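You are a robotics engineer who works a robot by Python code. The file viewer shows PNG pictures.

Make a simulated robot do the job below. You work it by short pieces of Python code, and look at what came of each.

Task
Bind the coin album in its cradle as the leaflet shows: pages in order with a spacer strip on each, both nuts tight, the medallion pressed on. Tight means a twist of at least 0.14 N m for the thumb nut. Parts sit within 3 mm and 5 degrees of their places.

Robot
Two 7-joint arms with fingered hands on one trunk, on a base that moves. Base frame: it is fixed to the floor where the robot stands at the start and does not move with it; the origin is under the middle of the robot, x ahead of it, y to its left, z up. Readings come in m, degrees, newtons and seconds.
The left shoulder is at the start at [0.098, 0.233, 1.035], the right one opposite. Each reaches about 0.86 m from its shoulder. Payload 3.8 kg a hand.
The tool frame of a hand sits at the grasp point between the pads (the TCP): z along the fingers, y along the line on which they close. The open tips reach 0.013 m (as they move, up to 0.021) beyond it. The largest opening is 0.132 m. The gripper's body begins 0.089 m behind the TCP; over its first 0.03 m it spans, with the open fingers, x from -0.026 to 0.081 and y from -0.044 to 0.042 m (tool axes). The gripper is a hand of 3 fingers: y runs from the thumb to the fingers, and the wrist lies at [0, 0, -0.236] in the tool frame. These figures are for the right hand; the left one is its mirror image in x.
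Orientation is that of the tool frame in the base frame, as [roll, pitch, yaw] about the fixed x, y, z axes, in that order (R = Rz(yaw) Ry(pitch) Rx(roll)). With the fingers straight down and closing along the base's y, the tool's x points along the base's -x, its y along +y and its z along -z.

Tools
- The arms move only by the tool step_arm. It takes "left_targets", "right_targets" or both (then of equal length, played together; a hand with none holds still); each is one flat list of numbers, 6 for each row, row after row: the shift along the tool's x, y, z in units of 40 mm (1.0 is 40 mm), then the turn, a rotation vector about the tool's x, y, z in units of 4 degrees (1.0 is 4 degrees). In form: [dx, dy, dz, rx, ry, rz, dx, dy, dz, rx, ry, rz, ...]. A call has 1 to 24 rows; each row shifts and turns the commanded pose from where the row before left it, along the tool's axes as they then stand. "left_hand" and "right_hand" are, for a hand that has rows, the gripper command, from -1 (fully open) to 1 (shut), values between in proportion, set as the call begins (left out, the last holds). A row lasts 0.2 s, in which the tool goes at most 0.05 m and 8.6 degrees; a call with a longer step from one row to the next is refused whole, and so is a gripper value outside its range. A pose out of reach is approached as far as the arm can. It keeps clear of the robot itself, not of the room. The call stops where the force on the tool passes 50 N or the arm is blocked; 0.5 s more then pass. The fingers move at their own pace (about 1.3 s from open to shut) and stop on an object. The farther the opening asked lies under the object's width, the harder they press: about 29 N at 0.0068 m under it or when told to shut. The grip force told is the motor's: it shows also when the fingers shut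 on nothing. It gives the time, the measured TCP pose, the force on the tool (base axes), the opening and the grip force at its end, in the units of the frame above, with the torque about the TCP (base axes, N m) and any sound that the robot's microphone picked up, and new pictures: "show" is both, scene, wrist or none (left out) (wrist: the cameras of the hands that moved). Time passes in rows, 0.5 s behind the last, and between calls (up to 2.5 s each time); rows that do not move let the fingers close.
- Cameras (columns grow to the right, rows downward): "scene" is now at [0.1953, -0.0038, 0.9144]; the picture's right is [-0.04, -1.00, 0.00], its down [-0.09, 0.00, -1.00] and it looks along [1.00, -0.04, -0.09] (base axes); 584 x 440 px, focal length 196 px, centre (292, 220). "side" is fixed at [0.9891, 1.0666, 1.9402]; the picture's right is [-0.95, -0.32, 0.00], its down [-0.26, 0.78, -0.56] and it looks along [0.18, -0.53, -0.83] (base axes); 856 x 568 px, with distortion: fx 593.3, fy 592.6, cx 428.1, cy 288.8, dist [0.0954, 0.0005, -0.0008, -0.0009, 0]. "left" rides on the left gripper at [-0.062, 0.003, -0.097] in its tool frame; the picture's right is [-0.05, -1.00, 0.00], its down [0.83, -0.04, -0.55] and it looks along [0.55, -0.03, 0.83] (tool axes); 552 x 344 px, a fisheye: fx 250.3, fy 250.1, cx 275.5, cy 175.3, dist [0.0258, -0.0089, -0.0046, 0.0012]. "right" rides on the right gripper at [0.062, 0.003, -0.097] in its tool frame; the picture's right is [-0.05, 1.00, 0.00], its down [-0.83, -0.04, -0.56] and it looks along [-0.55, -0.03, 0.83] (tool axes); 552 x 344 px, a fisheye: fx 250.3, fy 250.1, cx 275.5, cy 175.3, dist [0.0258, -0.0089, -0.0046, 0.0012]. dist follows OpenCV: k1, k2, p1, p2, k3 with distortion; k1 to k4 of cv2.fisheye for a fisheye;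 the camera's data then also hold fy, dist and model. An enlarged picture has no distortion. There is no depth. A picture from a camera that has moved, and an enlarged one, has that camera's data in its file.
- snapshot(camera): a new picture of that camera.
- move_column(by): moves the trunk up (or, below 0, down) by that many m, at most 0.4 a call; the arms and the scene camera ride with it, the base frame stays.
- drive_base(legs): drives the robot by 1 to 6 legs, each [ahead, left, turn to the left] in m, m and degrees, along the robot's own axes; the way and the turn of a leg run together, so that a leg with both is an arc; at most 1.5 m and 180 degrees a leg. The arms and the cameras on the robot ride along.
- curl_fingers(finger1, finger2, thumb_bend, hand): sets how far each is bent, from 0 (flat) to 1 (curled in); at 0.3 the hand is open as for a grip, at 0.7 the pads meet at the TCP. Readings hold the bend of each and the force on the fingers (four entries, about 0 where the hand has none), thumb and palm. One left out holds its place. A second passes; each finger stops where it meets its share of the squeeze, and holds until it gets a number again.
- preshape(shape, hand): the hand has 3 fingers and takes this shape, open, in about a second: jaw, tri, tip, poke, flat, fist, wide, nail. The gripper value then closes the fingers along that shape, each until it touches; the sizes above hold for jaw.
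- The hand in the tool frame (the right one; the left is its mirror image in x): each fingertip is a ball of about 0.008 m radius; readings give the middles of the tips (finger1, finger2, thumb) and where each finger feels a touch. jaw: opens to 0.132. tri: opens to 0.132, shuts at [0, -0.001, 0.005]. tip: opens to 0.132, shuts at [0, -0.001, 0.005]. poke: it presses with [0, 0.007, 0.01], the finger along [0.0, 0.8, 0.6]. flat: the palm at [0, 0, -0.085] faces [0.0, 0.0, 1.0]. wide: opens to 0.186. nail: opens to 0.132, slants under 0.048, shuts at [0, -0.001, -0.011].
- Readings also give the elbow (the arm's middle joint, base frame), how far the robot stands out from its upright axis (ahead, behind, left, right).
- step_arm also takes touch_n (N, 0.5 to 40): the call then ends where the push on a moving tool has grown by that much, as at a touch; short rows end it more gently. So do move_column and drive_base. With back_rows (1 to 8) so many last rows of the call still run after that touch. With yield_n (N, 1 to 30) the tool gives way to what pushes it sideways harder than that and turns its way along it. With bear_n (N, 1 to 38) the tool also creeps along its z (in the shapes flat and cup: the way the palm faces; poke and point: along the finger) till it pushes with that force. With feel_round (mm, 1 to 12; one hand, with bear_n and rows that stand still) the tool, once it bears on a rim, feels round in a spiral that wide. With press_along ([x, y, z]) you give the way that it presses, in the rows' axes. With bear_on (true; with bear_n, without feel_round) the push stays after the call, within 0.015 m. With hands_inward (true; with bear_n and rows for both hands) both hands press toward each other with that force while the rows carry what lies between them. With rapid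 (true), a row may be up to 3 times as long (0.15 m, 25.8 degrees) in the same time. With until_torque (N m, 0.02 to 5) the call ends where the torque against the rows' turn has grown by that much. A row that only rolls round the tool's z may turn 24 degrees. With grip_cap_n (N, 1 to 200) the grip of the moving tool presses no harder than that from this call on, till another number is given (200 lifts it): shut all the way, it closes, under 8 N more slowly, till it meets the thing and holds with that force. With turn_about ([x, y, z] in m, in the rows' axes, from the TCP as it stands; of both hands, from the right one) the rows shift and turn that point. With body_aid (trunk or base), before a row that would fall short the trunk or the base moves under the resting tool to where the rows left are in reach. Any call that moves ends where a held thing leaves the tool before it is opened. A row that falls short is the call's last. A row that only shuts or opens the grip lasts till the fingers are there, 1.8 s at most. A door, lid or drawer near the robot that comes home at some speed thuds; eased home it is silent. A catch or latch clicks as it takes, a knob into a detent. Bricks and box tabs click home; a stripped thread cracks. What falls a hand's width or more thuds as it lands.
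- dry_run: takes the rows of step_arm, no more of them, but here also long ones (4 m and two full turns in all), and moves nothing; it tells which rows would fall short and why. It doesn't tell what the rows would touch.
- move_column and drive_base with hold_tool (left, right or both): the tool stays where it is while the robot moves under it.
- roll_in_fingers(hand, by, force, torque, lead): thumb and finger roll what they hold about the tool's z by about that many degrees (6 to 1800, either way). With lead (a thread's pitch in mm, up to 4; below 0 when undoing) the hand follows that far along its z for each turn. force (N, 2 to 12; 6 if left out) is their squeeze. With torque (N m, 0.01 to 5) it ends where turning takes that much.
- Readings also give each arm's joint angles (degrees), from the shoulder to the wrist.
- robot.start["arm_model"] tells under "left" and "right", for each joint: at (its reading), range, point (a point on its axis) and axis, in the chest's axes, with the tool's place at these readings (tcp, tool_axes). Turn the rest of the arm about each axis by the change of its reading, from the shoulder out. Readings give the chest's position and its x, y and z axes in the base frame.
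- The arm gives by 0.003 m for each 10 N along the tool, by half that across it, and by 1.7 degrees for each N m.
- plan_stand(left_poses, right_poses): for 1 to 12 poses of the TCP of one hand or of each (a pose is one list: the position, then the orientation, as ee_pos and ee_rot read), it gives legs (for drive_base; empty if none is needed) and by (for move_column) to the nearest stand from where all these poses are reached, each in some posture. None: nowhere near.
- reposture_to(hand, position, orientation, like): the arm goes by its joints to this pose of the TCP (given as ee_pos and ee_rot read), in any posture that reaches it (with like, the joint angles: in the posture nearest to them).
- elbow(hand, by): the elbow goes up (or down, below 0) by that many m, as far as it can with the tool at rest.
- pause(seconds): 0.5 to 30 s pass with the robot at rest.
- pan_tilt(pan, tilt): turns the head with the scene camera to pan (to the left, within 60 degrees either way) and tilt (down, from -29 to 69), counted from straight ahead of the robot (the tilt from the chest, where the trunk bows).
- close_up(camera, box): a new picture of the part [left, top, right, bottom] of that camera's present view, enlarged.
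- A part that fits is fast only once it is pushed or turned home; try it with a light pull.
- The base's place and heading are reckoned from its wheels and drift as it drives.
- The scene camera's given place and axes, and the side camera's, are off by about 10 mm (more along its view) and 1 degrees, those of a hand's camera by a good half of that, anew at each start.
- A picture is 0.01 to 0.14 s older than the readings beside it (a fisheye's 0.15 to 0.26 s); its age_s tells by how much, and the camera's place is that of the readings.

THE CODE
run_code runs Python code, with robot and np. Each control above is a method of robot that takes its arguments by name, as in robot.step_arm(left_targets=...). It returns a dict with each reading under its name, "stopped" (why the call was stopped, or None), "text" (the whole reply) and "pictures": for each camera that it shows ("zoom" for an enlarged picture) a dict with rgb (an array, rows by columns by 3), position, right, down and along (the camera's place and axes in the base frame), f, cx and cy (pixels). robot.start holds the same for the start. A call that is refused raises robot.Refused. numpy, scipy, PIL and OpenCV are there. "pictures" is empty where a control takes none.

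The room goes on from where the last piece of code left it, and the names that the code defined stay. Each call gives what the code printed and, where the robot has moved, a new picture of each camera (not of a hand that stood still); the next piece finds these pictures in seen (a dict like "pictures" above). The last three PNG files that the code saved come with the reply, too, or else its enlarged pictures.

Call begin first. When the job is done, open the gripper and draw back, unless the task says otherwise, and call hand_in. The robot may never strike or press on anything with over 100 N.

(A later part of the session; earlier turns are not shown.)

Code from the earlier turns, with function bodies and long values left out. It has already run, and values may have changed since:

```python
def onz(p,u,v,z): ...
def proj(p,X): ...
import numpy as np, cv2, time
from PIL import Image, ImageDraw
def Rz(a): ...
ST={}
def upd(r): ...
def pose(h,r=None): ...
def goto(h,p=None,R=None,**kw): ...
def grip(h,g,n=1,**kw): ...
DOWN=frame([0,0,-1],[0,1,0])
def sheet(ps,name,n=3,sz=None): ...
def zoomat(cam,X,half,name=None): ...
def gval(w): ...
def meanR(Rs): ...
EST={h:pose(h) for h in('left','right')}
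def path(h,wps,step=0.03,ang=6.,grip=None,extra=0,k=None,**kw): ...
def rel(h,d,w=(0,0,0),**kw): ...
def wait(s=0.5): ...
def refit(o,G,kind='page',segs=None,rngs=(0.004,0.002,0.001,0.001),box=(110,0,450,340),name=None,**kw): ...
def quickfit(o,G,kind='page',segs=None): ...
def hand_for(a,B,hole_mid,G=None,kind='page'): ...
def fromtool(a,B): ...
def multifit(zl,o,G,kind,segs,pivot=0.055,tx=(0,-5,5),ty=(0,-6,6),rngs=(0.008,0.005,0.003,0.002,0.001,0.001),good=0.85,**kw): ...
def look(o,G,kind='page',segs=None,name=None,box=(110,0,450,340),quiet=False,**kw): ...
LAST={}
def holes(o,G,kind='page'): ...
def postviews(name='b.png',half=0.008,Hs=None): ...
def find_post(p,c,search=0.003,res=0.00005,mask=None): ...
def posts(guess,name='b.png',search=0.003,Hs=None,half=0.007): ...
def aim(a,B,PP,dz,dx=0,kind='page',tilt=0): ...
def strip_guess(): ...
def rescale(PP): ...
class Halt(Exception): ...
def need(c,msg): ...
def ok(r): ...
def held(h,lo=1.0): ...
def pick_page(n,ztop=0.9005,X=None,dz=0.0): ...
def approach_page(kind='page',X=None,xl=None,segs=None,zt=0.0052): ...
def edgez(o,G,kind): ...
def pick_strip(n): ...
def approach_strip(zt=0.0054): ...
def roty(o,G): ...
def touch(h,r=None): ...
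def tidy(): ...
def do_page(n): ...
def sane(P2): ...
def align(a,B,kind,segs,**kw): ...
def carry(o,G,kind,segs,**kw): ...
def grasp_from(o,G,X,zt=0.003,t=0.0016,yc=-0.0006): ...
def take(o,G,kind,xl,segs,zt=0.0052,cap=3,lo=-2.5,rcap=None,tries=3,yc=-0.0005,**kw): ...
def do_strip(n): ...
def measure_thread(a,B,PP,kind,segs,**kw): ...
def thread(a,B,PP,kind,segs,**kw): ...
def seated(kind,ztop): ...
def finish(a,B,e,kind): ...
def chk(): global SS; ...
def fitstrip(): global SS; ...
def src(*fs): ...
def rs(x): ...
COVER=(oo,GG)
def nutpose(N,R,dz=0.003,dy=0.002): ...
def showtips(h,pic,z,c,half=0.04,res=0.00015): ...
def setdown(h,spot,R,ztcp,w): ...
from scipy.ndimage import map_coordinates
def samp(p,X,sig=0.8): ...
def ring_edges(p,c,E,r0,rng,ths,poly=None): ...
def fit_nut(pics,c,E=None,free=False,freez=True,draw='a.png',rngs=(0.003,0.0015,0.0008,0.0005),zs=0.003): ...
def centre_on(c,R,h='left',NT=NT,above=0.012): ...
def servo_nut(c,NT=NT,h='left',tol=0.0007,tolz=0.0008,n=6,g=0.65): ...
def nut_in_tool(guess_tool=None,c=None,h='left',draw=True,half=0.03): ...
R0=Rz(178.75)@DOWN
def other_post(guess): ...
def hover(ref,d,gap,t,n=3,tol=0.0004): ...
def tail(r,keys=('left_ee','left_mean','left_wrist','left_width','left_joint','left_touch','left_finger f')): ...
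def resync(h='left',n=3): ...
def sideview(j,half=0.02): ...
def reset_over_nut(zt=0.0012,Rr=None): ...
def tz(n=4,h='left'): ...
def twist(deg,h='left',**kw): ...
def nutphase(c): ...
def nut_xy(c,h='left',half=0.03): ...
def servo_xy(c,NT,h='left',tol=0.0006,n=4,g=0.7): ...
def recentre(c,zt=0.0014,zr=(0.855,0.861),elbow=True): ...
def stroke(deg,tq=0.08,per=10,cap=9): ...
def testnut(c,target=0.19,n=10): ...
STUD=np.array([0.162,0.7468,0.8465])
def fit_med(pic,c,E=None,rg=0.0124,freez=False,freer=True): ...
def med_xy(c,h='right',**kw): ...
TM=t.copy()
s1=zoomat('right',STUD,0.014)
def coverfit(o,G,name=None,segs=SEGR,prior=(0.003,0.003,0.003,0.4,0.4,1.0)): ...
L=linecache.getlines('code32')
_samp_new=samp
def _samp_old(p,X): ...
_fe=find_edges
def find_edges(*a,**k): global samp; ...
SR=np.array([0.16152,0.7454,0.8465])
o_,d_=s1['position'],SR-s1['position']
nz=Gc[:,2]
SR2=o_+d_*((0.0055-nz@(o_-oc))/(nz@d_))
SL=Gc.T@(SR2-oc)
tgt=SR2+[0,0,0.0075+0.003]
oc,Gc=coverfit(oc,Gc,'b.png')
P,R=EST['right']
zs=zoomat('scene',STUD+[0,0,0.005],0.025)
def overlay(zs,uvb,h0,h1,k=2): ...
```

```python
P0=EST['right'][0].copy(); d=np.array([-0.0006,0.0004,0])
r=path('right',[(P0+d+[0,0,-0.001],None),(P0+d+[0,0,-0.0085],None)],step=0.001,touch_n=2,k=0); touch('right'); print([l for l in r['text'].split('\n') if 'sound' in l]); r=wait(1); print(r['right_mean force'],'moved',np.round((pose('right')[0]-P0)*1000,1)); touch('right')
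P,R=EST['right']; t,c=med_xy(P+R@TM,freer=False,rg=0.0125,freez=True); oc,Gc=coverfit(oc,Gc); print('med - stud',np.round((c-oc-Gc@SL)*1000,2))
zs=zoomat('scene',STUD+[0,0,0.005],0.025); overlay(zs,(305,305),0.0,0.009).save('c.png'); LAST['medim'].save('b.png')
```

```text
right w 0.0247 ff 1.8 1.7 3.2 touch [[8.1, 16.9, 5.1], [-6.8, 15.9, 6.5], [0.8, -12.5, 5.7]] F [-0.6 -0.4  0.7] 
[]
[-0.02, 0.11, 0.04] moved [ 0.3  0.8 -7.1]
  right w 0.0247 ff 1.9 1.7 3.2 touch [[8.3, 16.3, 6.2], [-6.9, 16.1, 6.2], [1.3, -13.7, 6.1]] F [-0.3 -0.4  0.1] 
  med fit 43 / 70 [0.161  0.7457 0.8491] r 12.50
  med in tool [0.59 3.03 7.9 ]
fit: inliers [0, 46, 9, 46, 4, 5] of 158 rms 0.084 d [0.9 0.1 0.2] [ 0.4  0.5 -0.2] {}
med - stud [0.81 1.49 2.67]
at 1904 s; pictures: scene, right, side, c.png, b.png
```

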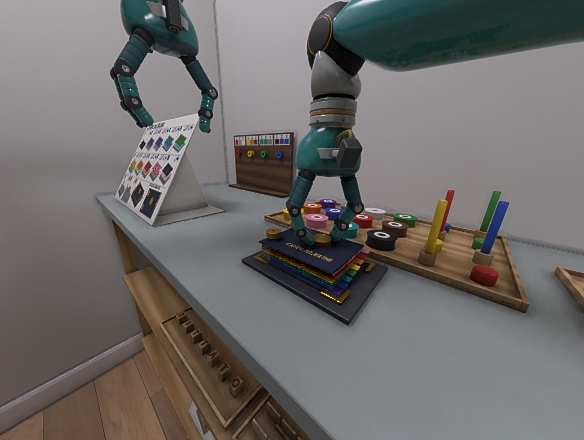

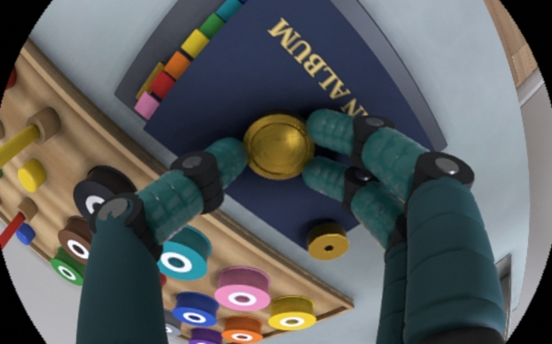

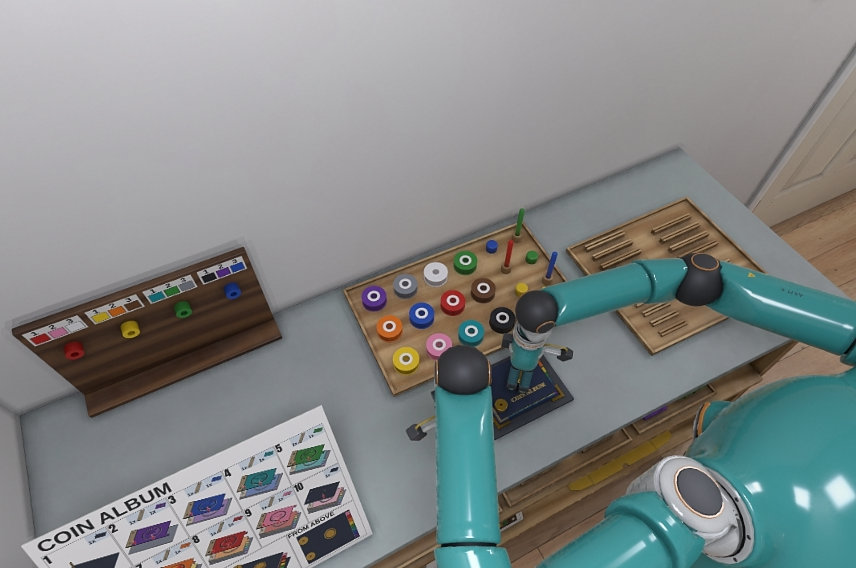

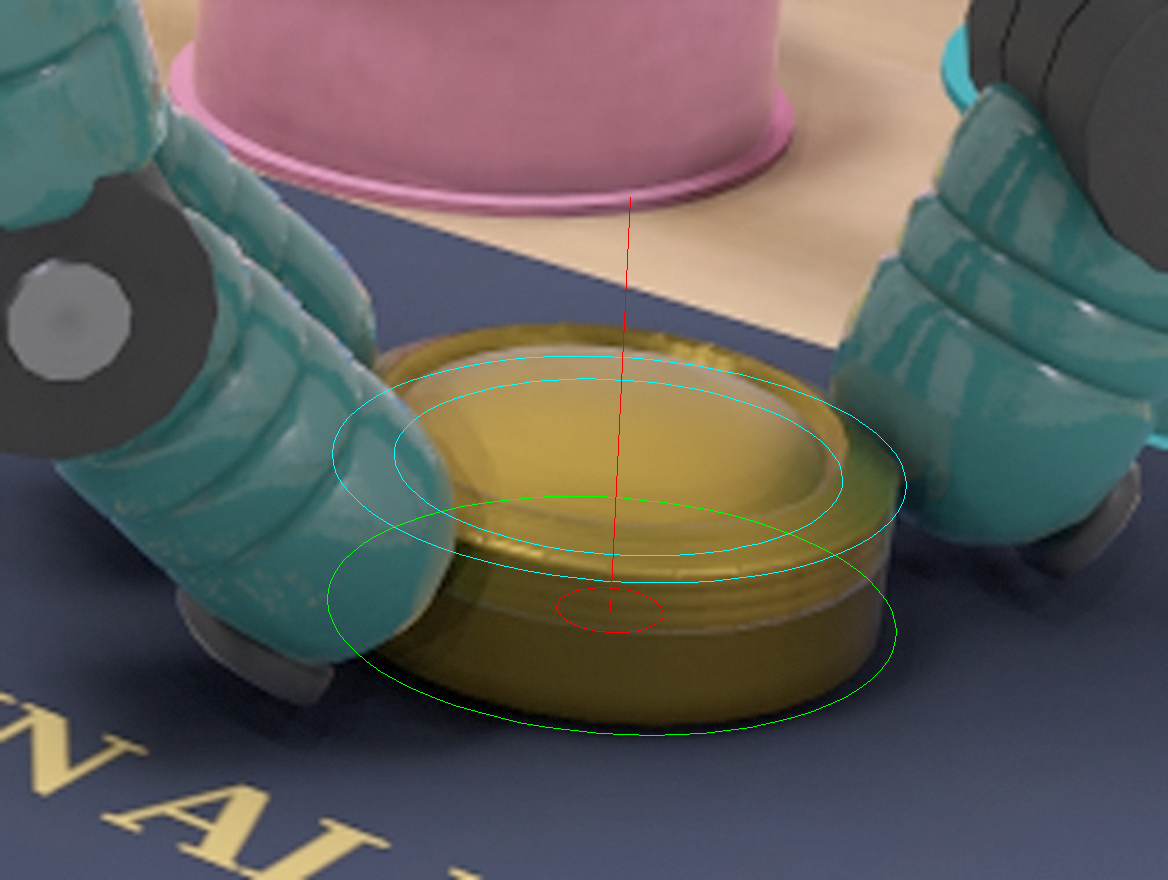

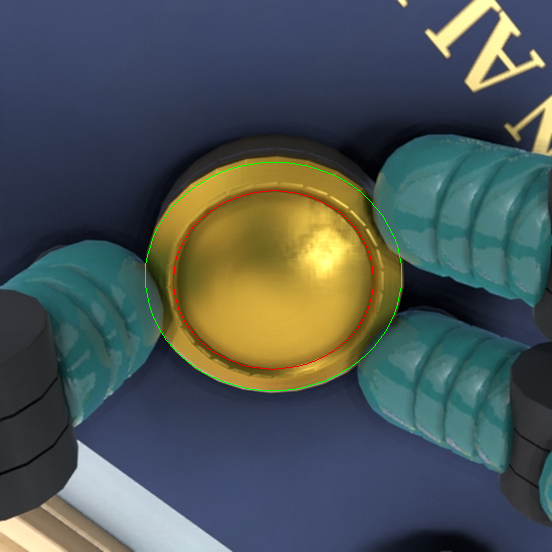

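```python
def sounds(r): return [l for l in r['text'].split('\n') if any(k in l.lower() for k in ('sound','click','heard','crack','snap'))]
r=rel('right',[0.0002,-0.0003,-0.003],step=0.0006,touch_n=2,k=0); touch('right'); print(sounds(r)); r=wait(0.5); print(r['right_mean force'])
r=grip('right',gval(0.040),2); print(sounds(r)); ok(rel('right',[0,0,0.018],step=0.006)); resync('right',1)
P,R=EST['right']; t,cm=med_xy(oc+Gc@SL+[0,0,0.0035],freer=False,rg=0.0125,freez=True); i0=LAST['medim']; oc,Gc=coverfit(oc,Gc); print('med - stud',np.round((cm-oc-Gc@SL)*1000,2))
zs0=zoomat('scene',STUD+[0,0,0.005],0.025); overlay(zs0,(305,305),0.0,0.009).save('b.png')
grip('right',1,2,grip_cap_n=6); wait(1); print(ST['r']['right_fingertips'])
sheet([i0,zoomat('scene',STUD+[0,0,0.012],0.035)],'c.png',2)
```

```text
right w 0.0246 ff 2.7 1.7 3.7 touch [[7.0, 16.6, 6.3], [-7.3, 16.6, 6.3], [1.3, -13.4, 6.8]] F [ 0.6 -0.2 -0.2] stopped in row 6 (right hand): the force on the tool changed by as much as was asked; the commanded pose now lies on the row's line, as far along as the tool got
[]
[-0.11, 0.0, 0.51]
[]
  pose [0.1648 0.7447 0.8744] spread [0. 0. 0.] yaw 48.6
  med fit 49 / 68 [0.1614 0.7467 0.848 ] r 12.50
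  med in tool [ 0.74  3.99 26.42]
fit: inliers [0, 48, 11, 46, 4, 3] of 158 rms 0.076 d [-0.7 -0.9 -0.8] [ 0.5 -0.9  0.2] {}
med - stud [1.91 1.64 1.02]
[[0.0112, 0.0057, 0.0038], [-0.0117, 0.0066, 0.0034], [-0.0006, -0.0031, 0.0029]]
at 1912 s; pictures: scene, right, side, b.png, c.png
```

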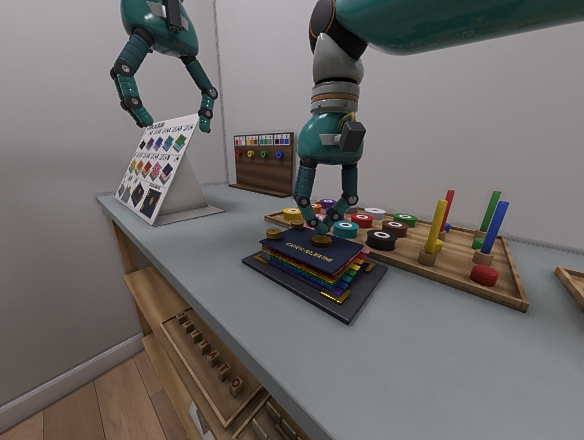

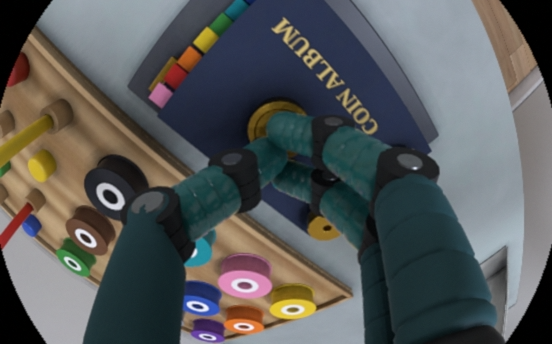

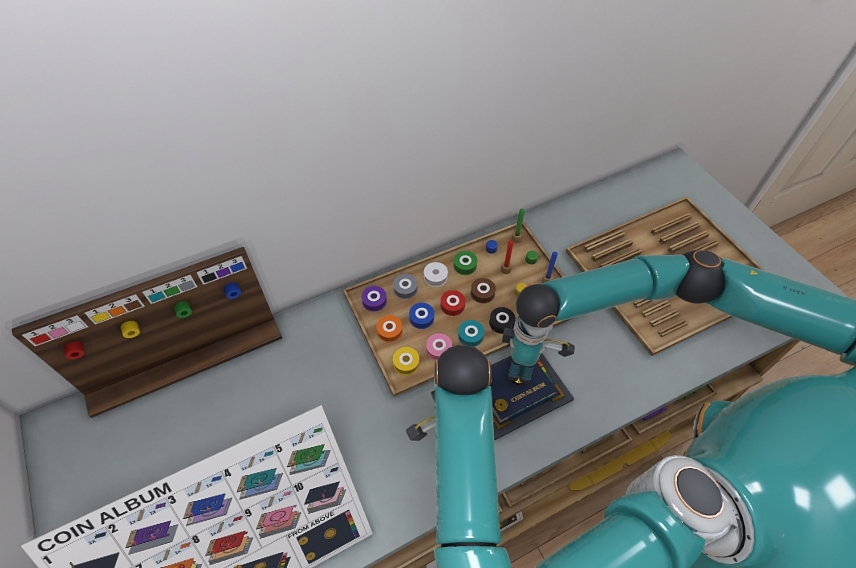

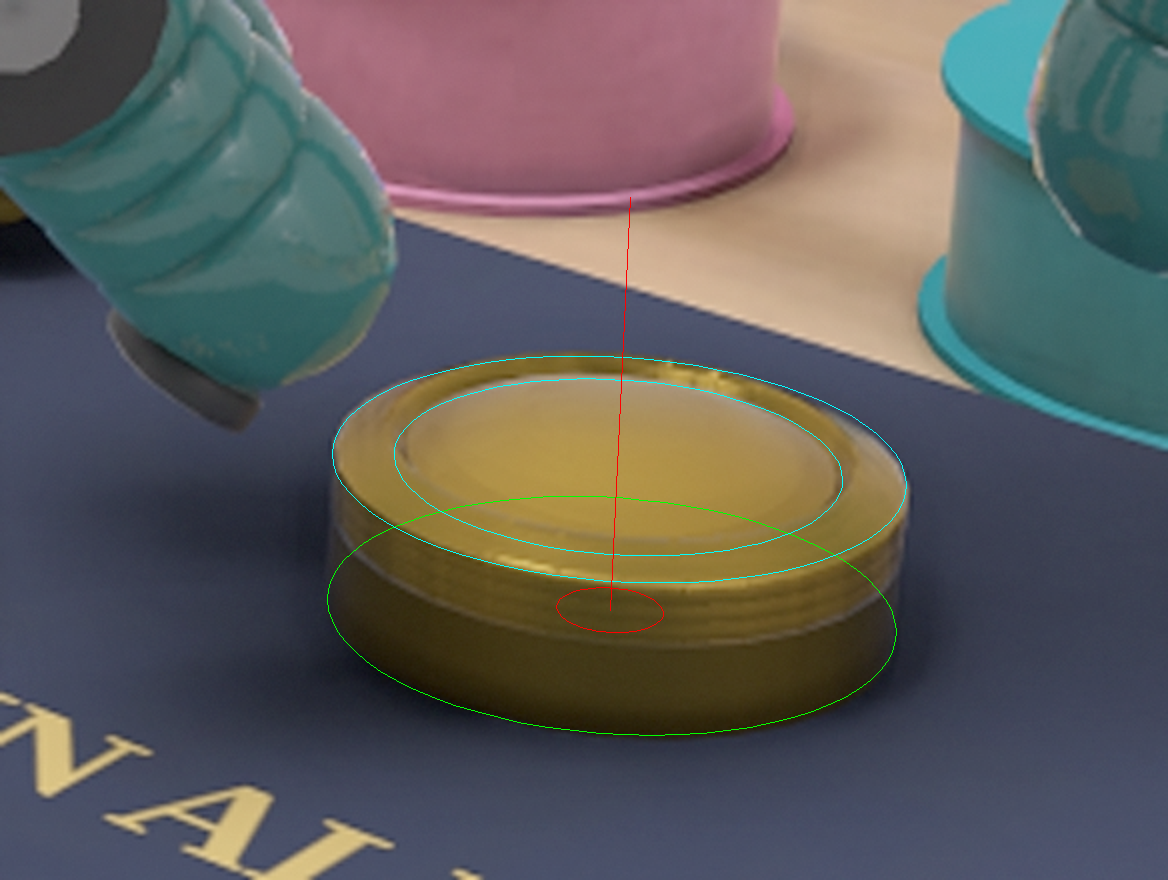

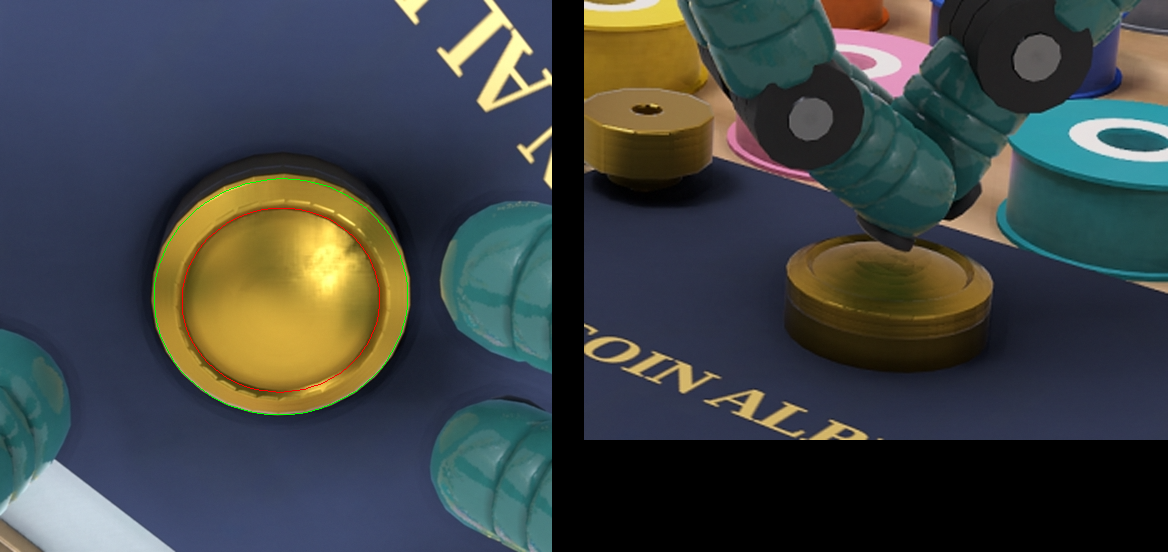

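```python
P,R=EST['right']; cmid=cm+[-0.0003,-0.0004,0]; p=cmid-R[:,1]*0.003; p[2]=P[2]
ok(goto('right',p,None,k=0)); r=rel('right',[0,0,-0.014],step=0.0015,touch_n=2.5,k=0); touch('right'); print(sounds(r),pose('right')[0])
r=upd(robot.step_arm(right_targets=[0]*6*12,bear_n=15)); touch('right'); print(sounds(r)); print('\n'.join(l for l in r['text'].split('\n') if not l.startswith(('left_','chest','trunk','robot x','stands','head'))))
zs=zoomat('scene',STUD+[0,0,0.005],0.025); overlay(zs,(305,305),0.0,0.009).save('c.png')
```

```text
right w 0.0001 ff 0.1 0.0 0.0 touch None F [-0.2 -0.4  0.6] stopped in row 7 (right hand): the force on the tool changed by as much as was asked; the commanded pose now lies on the row's line, as far along as the tool got
['heard: snap'] [0.1631 0.743  0.8681]
  right w 0.0001 ff 4.9 4.2 13.8 touch [[7.9, 3.5, 10.7], [-7.4, 3.0, 8.4], [0.5, -2.1, 10.1]] F [ 0.6 -0.8 15. ] 
[]
clock: 1917.2
right_ee_pos: [0.965, 0.4975, 0.8645]
right_ee_rot: [-179.9, 0.4, -176.6]
right_contact_force: [-0.2, -1.0, 15.0]
right_mean force: [-0.67, -0.69, 13.88]
right_wrist_torque: [-0.02, 0.01, 0.0]
right_width: 0.0001
right_finger_force: 6.2
right_shape: jaw
right_bend: [0.71, 0.71, 0.7]
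right_finger forces: [4.9, 4.2, 0.1, 0.1, 13.8, 0.0]
right_fingertips: [[0.0112, 0.0057, 0.0038], [-0.0117, 0.0066, 0.0034], [-0.0002, -0.001, 0.003]]
right_touch: [[0.0079, 0.0035, 0.0107], [-0.0074, 0.003, 0.0084], [0.0005, -0.0021, 0.0101]]
right_joint angles: [113.2, -1.1, -65.8, 59.1, 79.3, -94.8, -56.2]
right_elbow: [0.7142, 0.3396, 1.0802]
right joints allow a turn about the tool's z of: [230.0, -110.0]
at 1917 s; pictures: scene, right, side, c.png
```

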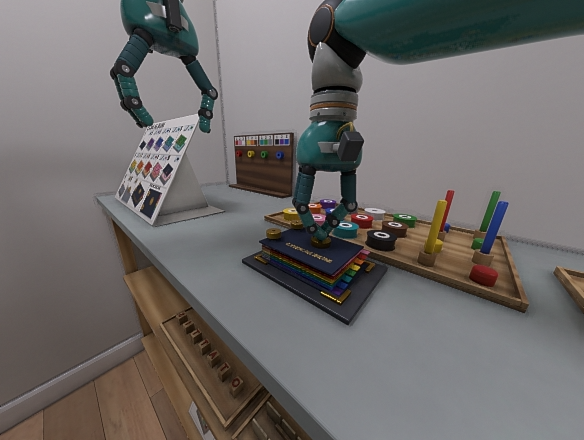

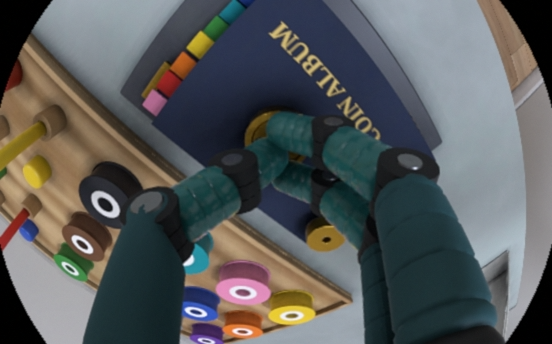

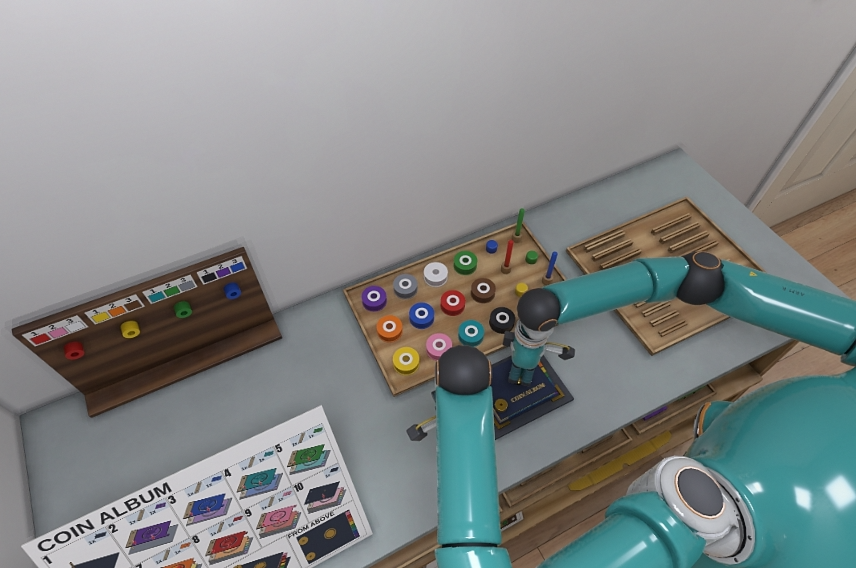

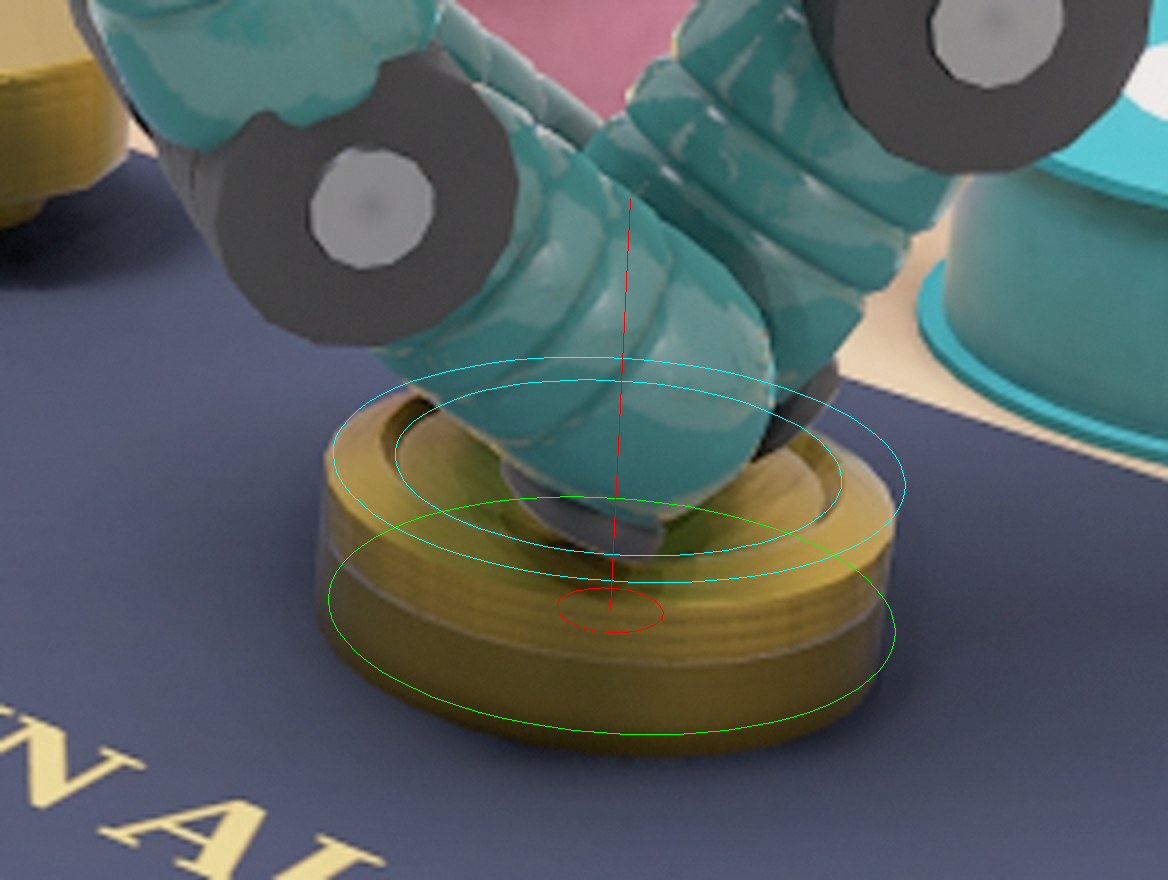

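```python
EST['right']=pose('right'); r=rel('right',[0,0,0.014],step=0.003,k=0); print(sounds(r)); r=grip('right',gval(0.040),2); resync('right',1)
zs=zoomat('scene',STUD+[0,0,0.005],0.025); overlay(zs,(305,305),0.0,0.009).save('b.png')
t,cm=med_xy(cm,freer=False,rg=0.0125,freez=True); need(abs(cm[2]-0.849)<0.003,'fit')
P,R=EST['right']; p=cm-R@np.array([0.0003,0.002,0.0]); 
ok(goto('right',p+[0,0,0.014],None,step=0.004,k=0)); r=rel('right',[0,0,-0.008],step=0.0008,touch_n=1.2,k=0); touch('right')
ok(rel('right',[0,0,0.0004],k=0)); grip('right',1,2,grip_cap_n=6); wait(1.5); touch('right'); F0=wait(1)['right_mean force']; print('F0',F0)
s0=zoomat('scene',STUD+[0,0,0.005],0.03)
for i in range(6):
    r=rel('right',[0,0,0.0005],k=0); r2=wait(0.5); F=r2['right_mean force']; print(i,F,sounds(r)); touch('right')
    if F[2]<-1.3 or not held('right',1.0): break
s1=zoomat('scene',STUD+[0,0,0.005],0.03); sheet([s0,s1],'c.png',2)
ok(rel('right',[0,0,-0.0005*(i+1)*0.7],k=0,touch_n=3)); r=grip('right',gval(0.040),2); print(sounds(r)); ok(rel('right',[0,0,0.03],step=0.008))
```

```text
[]
  pose [0.1626 0.7432 0.8721] spread [0. 0. 0.] yaw 48.6
  med fit 44 / 67 [0.1614 0.7468 0.8473] r 12.50
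  med in tool [-1.89  3.4  24.78]
  right w 0.0395 ff 0.2 0.1 0.1 touch None F [0.1 0.7 0.3] stopped in row 9 (right hand): the force on the tool changed by as much as was asked; the commanded pose now lies on the row's line, as far along as the tool got
  right w 0.0229 ff 1.9 1.1 2.7 touch [[9.1, 15.3, 6.4], [-6.7, 11.7, 5.8], [0.6, -16.2, 6.1]] F [ 0.4 -0.8 -0.2] 
F0 [-0.07, -0.33, -0.1]
0 [0.11, 0.42, -0.33] []
  right w 0.0226 ff 1.7 1.0 2.1 touch [[7.9, 15.0, 5.9], [-8.5, 12.0, 6.5], [1.1, -16.2, 7.1]] F [-0.7  0.1  0. ] 
1 [-0.08, 0.51, 0.53] []
  right w 0.022 ff 2.1 1.0 2.3 touch [[7.9, 15.6, 6.4], [-7.2, 11.9, 5.8], [1.7, -15.4, 6.9]] F [-0.7  1.  -0.1] 
2 [-0.08, 0.83, 0.15] []
  right w 0.0214 ff 1.4 0.7 1.6 touch [[8.5, 13.9, 7.9], [-8.5, 10.5, 8.2], [-0.2, -15.6, 7.7]] F [-0.8  1.   1.6] 
3 [-0.09, 0.52, 0.8] []
  right w 0.0214 ff 1.4 0.8 1.5 touch [[7.4, 13.4, 8.1], [-8.3, 11.1, 7.2], [0.2, -14.4, 6.6]] F [-1.1  0.2  0.9] 
4 [0.17, 0.1, 0.75] []
  right w 0.0181 ff 1.4 0.2 1.3 touch [[8.7, 14.0, 10.3], None, [-0.1, -12.5, 7.9]] F [0.1 0.4 1.7] 
5 [-0.1, 0.7, 1.84] []
  right w 0.0171 ff 1.6 1.3 2.6 touch [[9.8, 14.5, 10.4], [-8.3, 10.9, 9.8], [0.9, -14.4, 10.7]] F [0.3 0.  2.2] 
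[]
at 1938 s; pictures: scene, right, side, b.png, c.png
```

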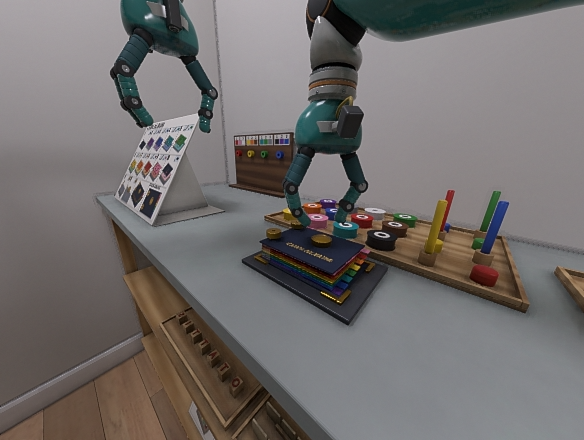

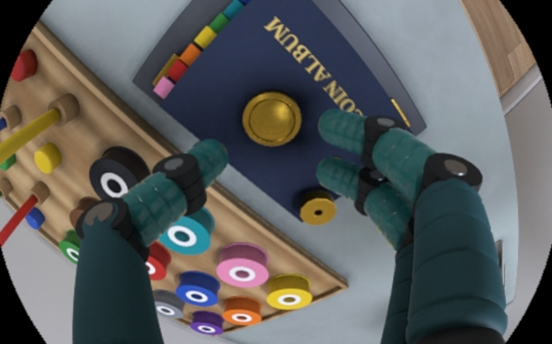

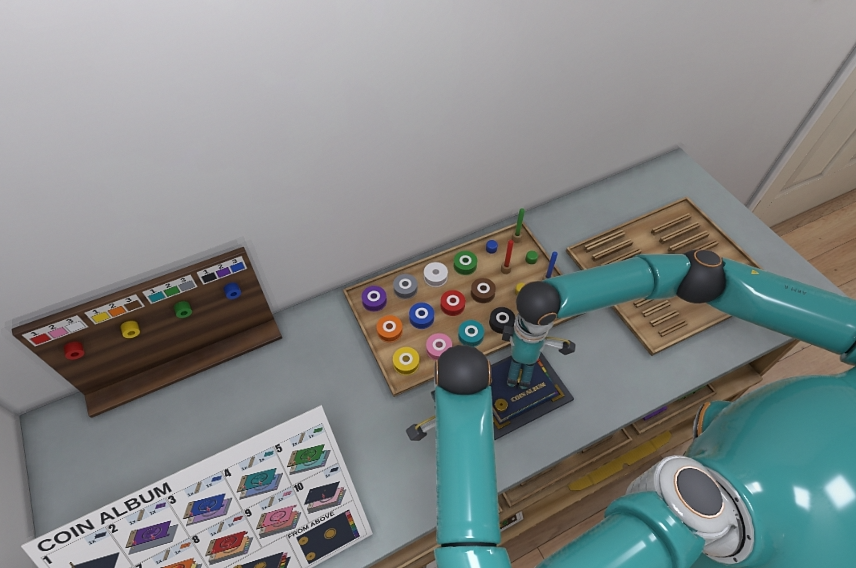

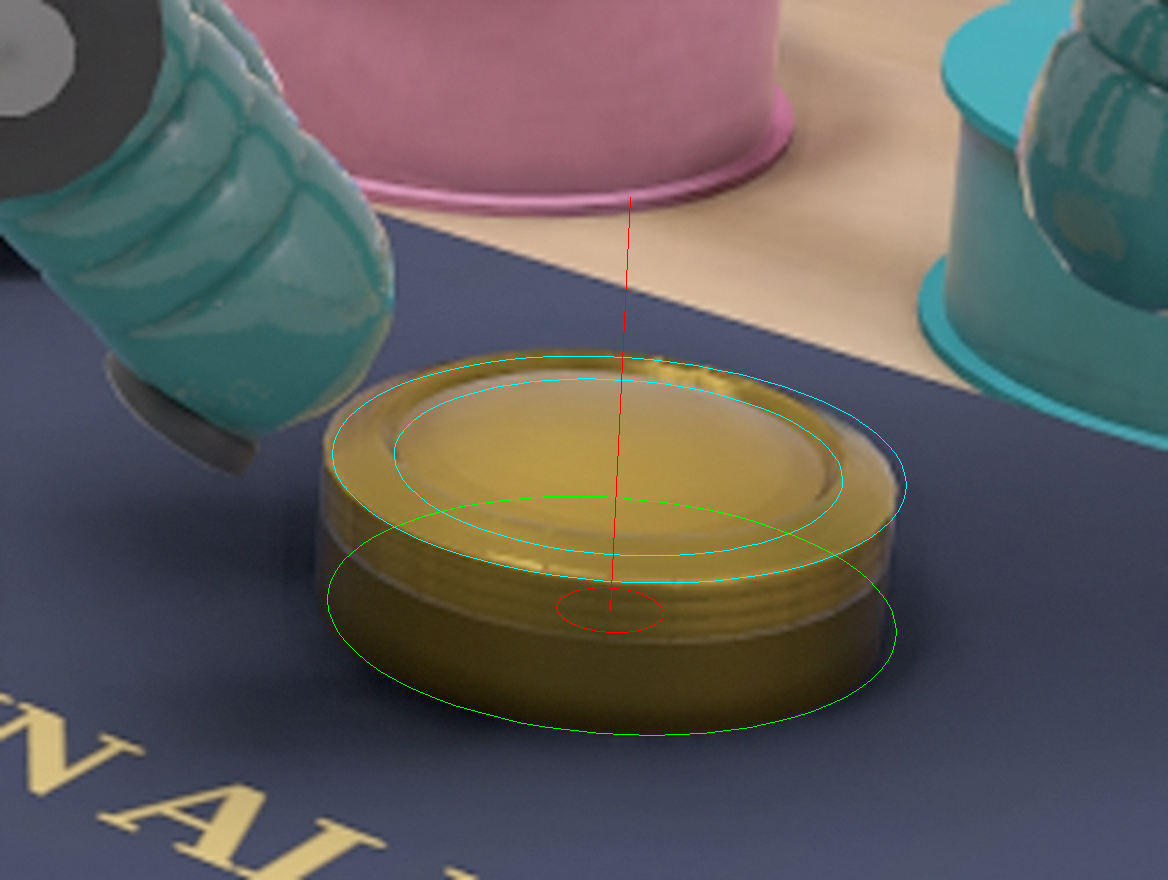

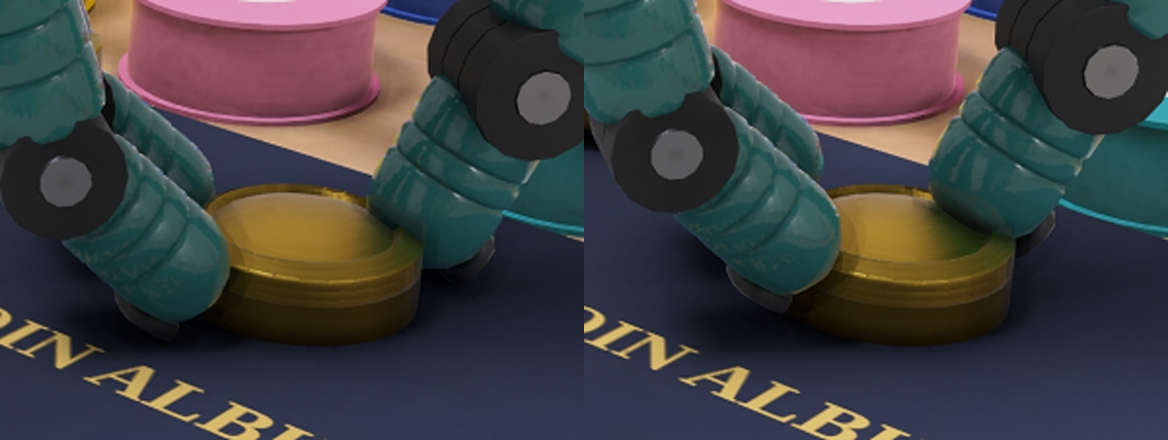

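```python
wait(0.5); zs2=zoomat('scene',STUD+[0,0,0.005],0.025)
def reg(a,b,box):
    g=lambda p: cv2.cvtColor(p['rgb'],cv2.COLOR_RGB2GRAY).astype(np.float32)
    A,B=g(a),g(b); x0,y0,x1,y1=box; m=14
    B=cv2.copyMakeBorder(B,m,m,m,m,cv2.BORDER_REPLICATE)
    r=cv2.matchTemplate(B[y0:y1+2*m,x0:x1+2*m],A[y0:y1,x0:x1],cv2.TM_CCOEFF_NORMED); r=cv2.resize(r,None,fx=10,fy=10,interpolation=cv2.INTER_CUBIC); j,i=np.unravel_index(r.argmax(),r.shape)
    return round((i+0.5)/10-0.5-m,1),round((j+0.5)/10-0.5-m,1),round(float(r.max()),3)
for nm,a,b in(('placed->snapped',zs0,zs),('snapped->now',zs,zs2)):
    print(nm,'medallion',reg(a,b,(200,250,470,385)),'text',reg(a,b,(15,345,190,425)))
print('during pull: medallion',reg(s0,s1,(300,270,440,360)),'text',reg(s0,s1,(20,320,280,425)))
overlay(zs2,(305,305),0.0,0.009).save('c.png')
```

```text
placed->snapped medallion (np.float64(-5.8), np.float64(-1.7), 0.996) text (np.float64(-3.6), np.float64(-0.7), 0.998)
snapped->now medallion (np.float64(9.6), np.float64(1.6), 0.989) text (np.float64(8.2), np.float64(0.7), 0.994)
during pull: medallion (np.float64(7.8), np.float64(0.3), 0.986) text (np.float64(11.6), np.float64(0.7), 0.981)
at 1939 s; pictures: scene, side, c.png
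```

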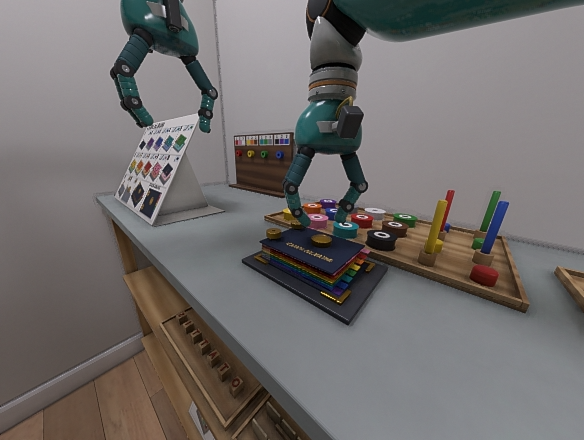

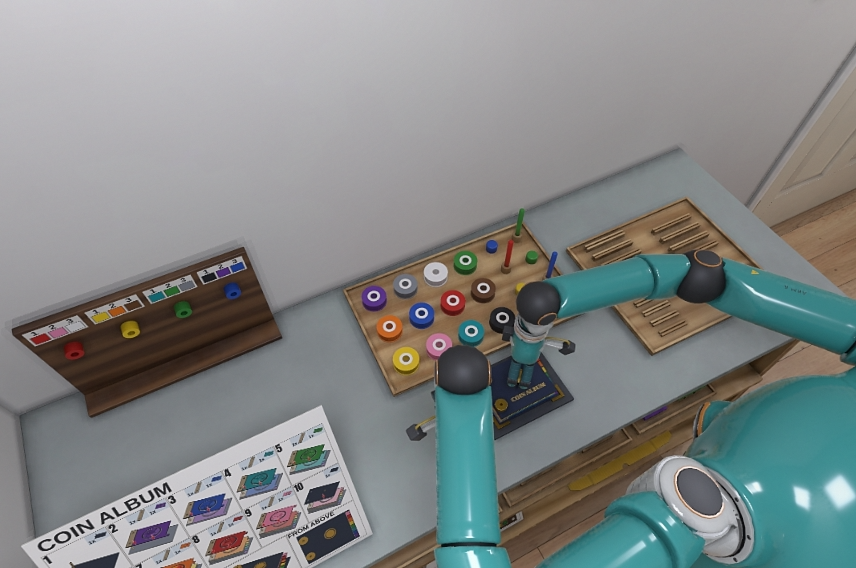

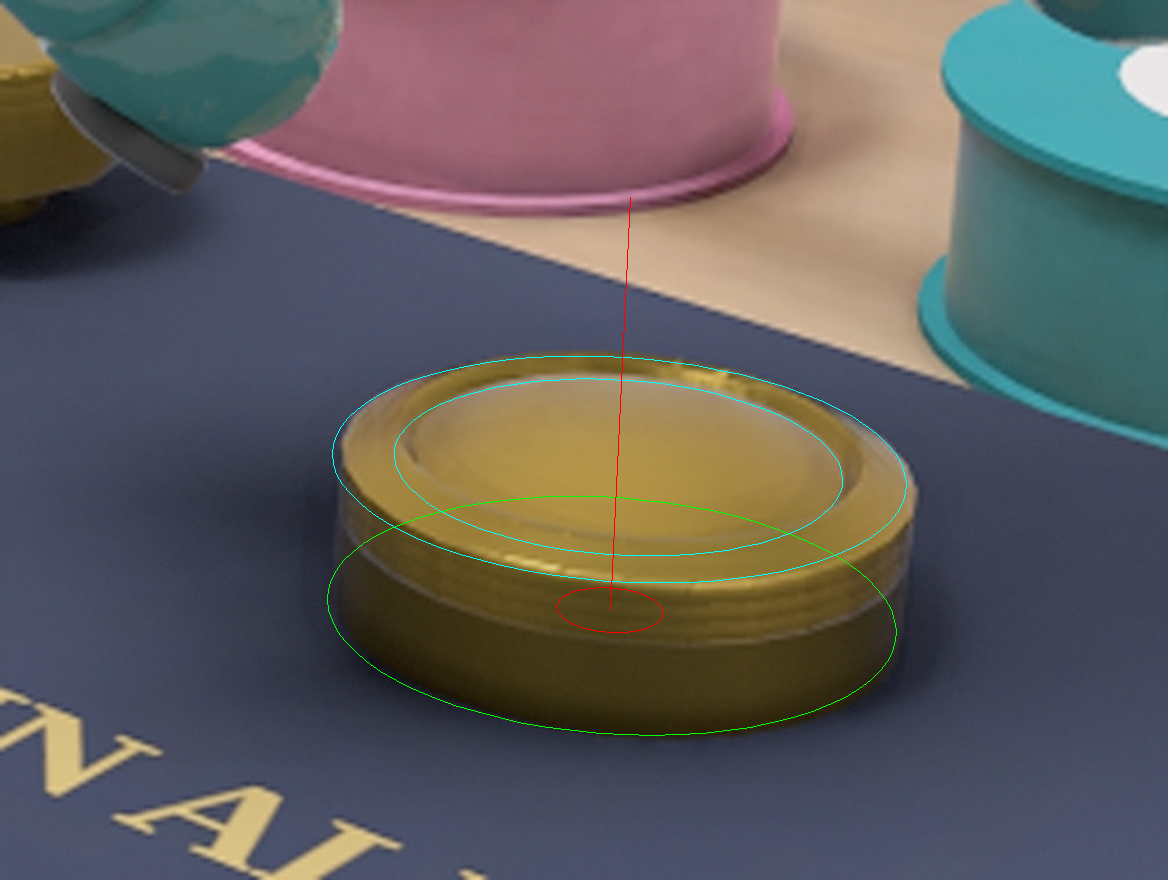

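```python
ok(path('right',[(EST['right'][0]+[0,0,0.04],None),([0.13,0.55,0.96],Rz(20)@DOWN),([0.12,0.30,1.0],Rz(0)@DOWN)],step=0.02,grip=-1))
cn=np.array([0.1228,0.8128,0.8571])
ok(path('left',[([0.10,0.86,0.98],Rz(130)@DOWN),(cn+[0,0,0.04],R0),(cn+[0,0,0.018],R0)],step=0.02,ang=6,grip=gval(0.032))); resync('left',1)
t,cn=nut_in_tool(c=cn); need(LAST['nutn']>100 and 0.854<cn[2]<0.860,'fit')
NT=np.array([-0.0004,0.0,0.0017]); ok(goto('left',cn-R0@NT,None,step=0.003,k=0,touch_n=2.5)); wait(0.5)
t,cn=nut_in_tool(c=cn); need(0.854<cn[2]<0.860,'fit'); t,cn=servo_xy(cn,NT,n=3)
testnut(cn,target=0.17)
ok(rel('left',[0,0,0.04],step=0.01)); wait(0.5)
```

```text
pose [0.1221 0.8125 0.8725] spread [0. 0. 0.] yaw 178.6
  nut fit 143 / 143 [0.1229 0.8141 0.8562] phase 7.7 [12.   2.9]
  nut in tool [ 0.8  -1.53 16.34]
  nut fit 143 / 143 [0.1225 0.8144 0.8562] phase 7.7 [12.   2.9]
  nut in tool [-0.84 -0.33  1.69]
  nut fit 143 / 143 [0.1225 0.8144 0.8562] phase 6.3 [12.   2.9]
  nut in tool [-0.85 -0.33  1.69]
  left w 0.0171 ff 5.9 5.6 11.9 touch [[-7.3, 11.0, 4.5], [8.8, 10.4, 4.4], [-1.2, -11.4, 4.8]] F [ 0.3  0.8 -0.3] 
phase 6.535129775284716 118.0
  torque z [ 0.03  0.   -0.01] mean [-0.023  0.027  0.007] F [ 0.3  0.2 -0.2]
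4 T 0.007 phase 6.0 114.0 []
  left w 0.0172 ff 5.3 6.9 10.6 touch [[-7.6, 11.3, 5.1], [7.8, 11.1, 5.1], [-1.1, -10.9, 4.1]] F [-0.1  0.6  0. ] 
  torque z [0.08 0.03 0.06] mean [-0.017 -0.02   0.057] F [ 0.2 -0.5 -0. ]
8 T 0.057 phase 6.3 113.0 []
  left w 0.0171 ff 4.8 7.9 9.8 touch [[-6.5, 10.8, 4.7], [7.3, 9.9, 5.2], [-1.2, -10.2, 2.6]] F [0.8 0.1 0.4] 
  torque z [0.12 0.08 0.08] mean [-0.033  0.01   0.093] F [-0.4 -2.3  0.2]
12 T 0.093 phase 6.1 116.0 []
  left w 0.0169 ff 5.8 9.6 9.7 touch [[-6.8, 10.8, 4.8], [8.0, 9.8, 5.5], [0.3, -10.2, 2.5]] F [ 2.5 -1.9 -0.3] 
  torque z [0.13 0.14 0.14] mean [-0.017  0.037  0.137] F [-0.1 -3.6  0.2]
16 T 0.137 phase 5.4 122.0 []
  left w 0.0153 ff 5.5 11.0 10.2 touch [[-8.3, 11.1, 4.5], [8.6, 10.0, 4.8], [0.3, -9.6, 4.7]] F [ 2.  -1.8 -0.9] 
  torque z [0.15 0.18 0.15] mean [ 0.   -0.01  0.16] F [ 1.  -3.5 -0. ]
18.5 T 0.160 phase 6.0 112.0 []
  left w 0.0152 ff 5.3 11.3 10.8 touch [[-7.7, 11.0, 4.6], [7.8, 9.8, 5.3], [-0.1, -9.1, 4.2]] F [ 1.6 -0.9 -0.3] 
  torque z [0.22 0.18 0.2 ] mean [ 0.01  -0.007  0.2  ] F [ 1.3 -2.6 -0.1]
21.0 T 0.200 phase 5.4 110.0 []
  left w 0.015 ff 6.1 11.3 11.8 touch [[-7.8, 11.2, 3.7], [7.1, 9.8, 4.9], [1.3, -8.9, 3.4]] F [ 2.9 -1.6  0. ] 
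phase after 6.206788020517333
at 1970 s; pictures: scene, right, left, side, 2990_zoom.png, 2996_zoom.png, 3000_zoom.png
```

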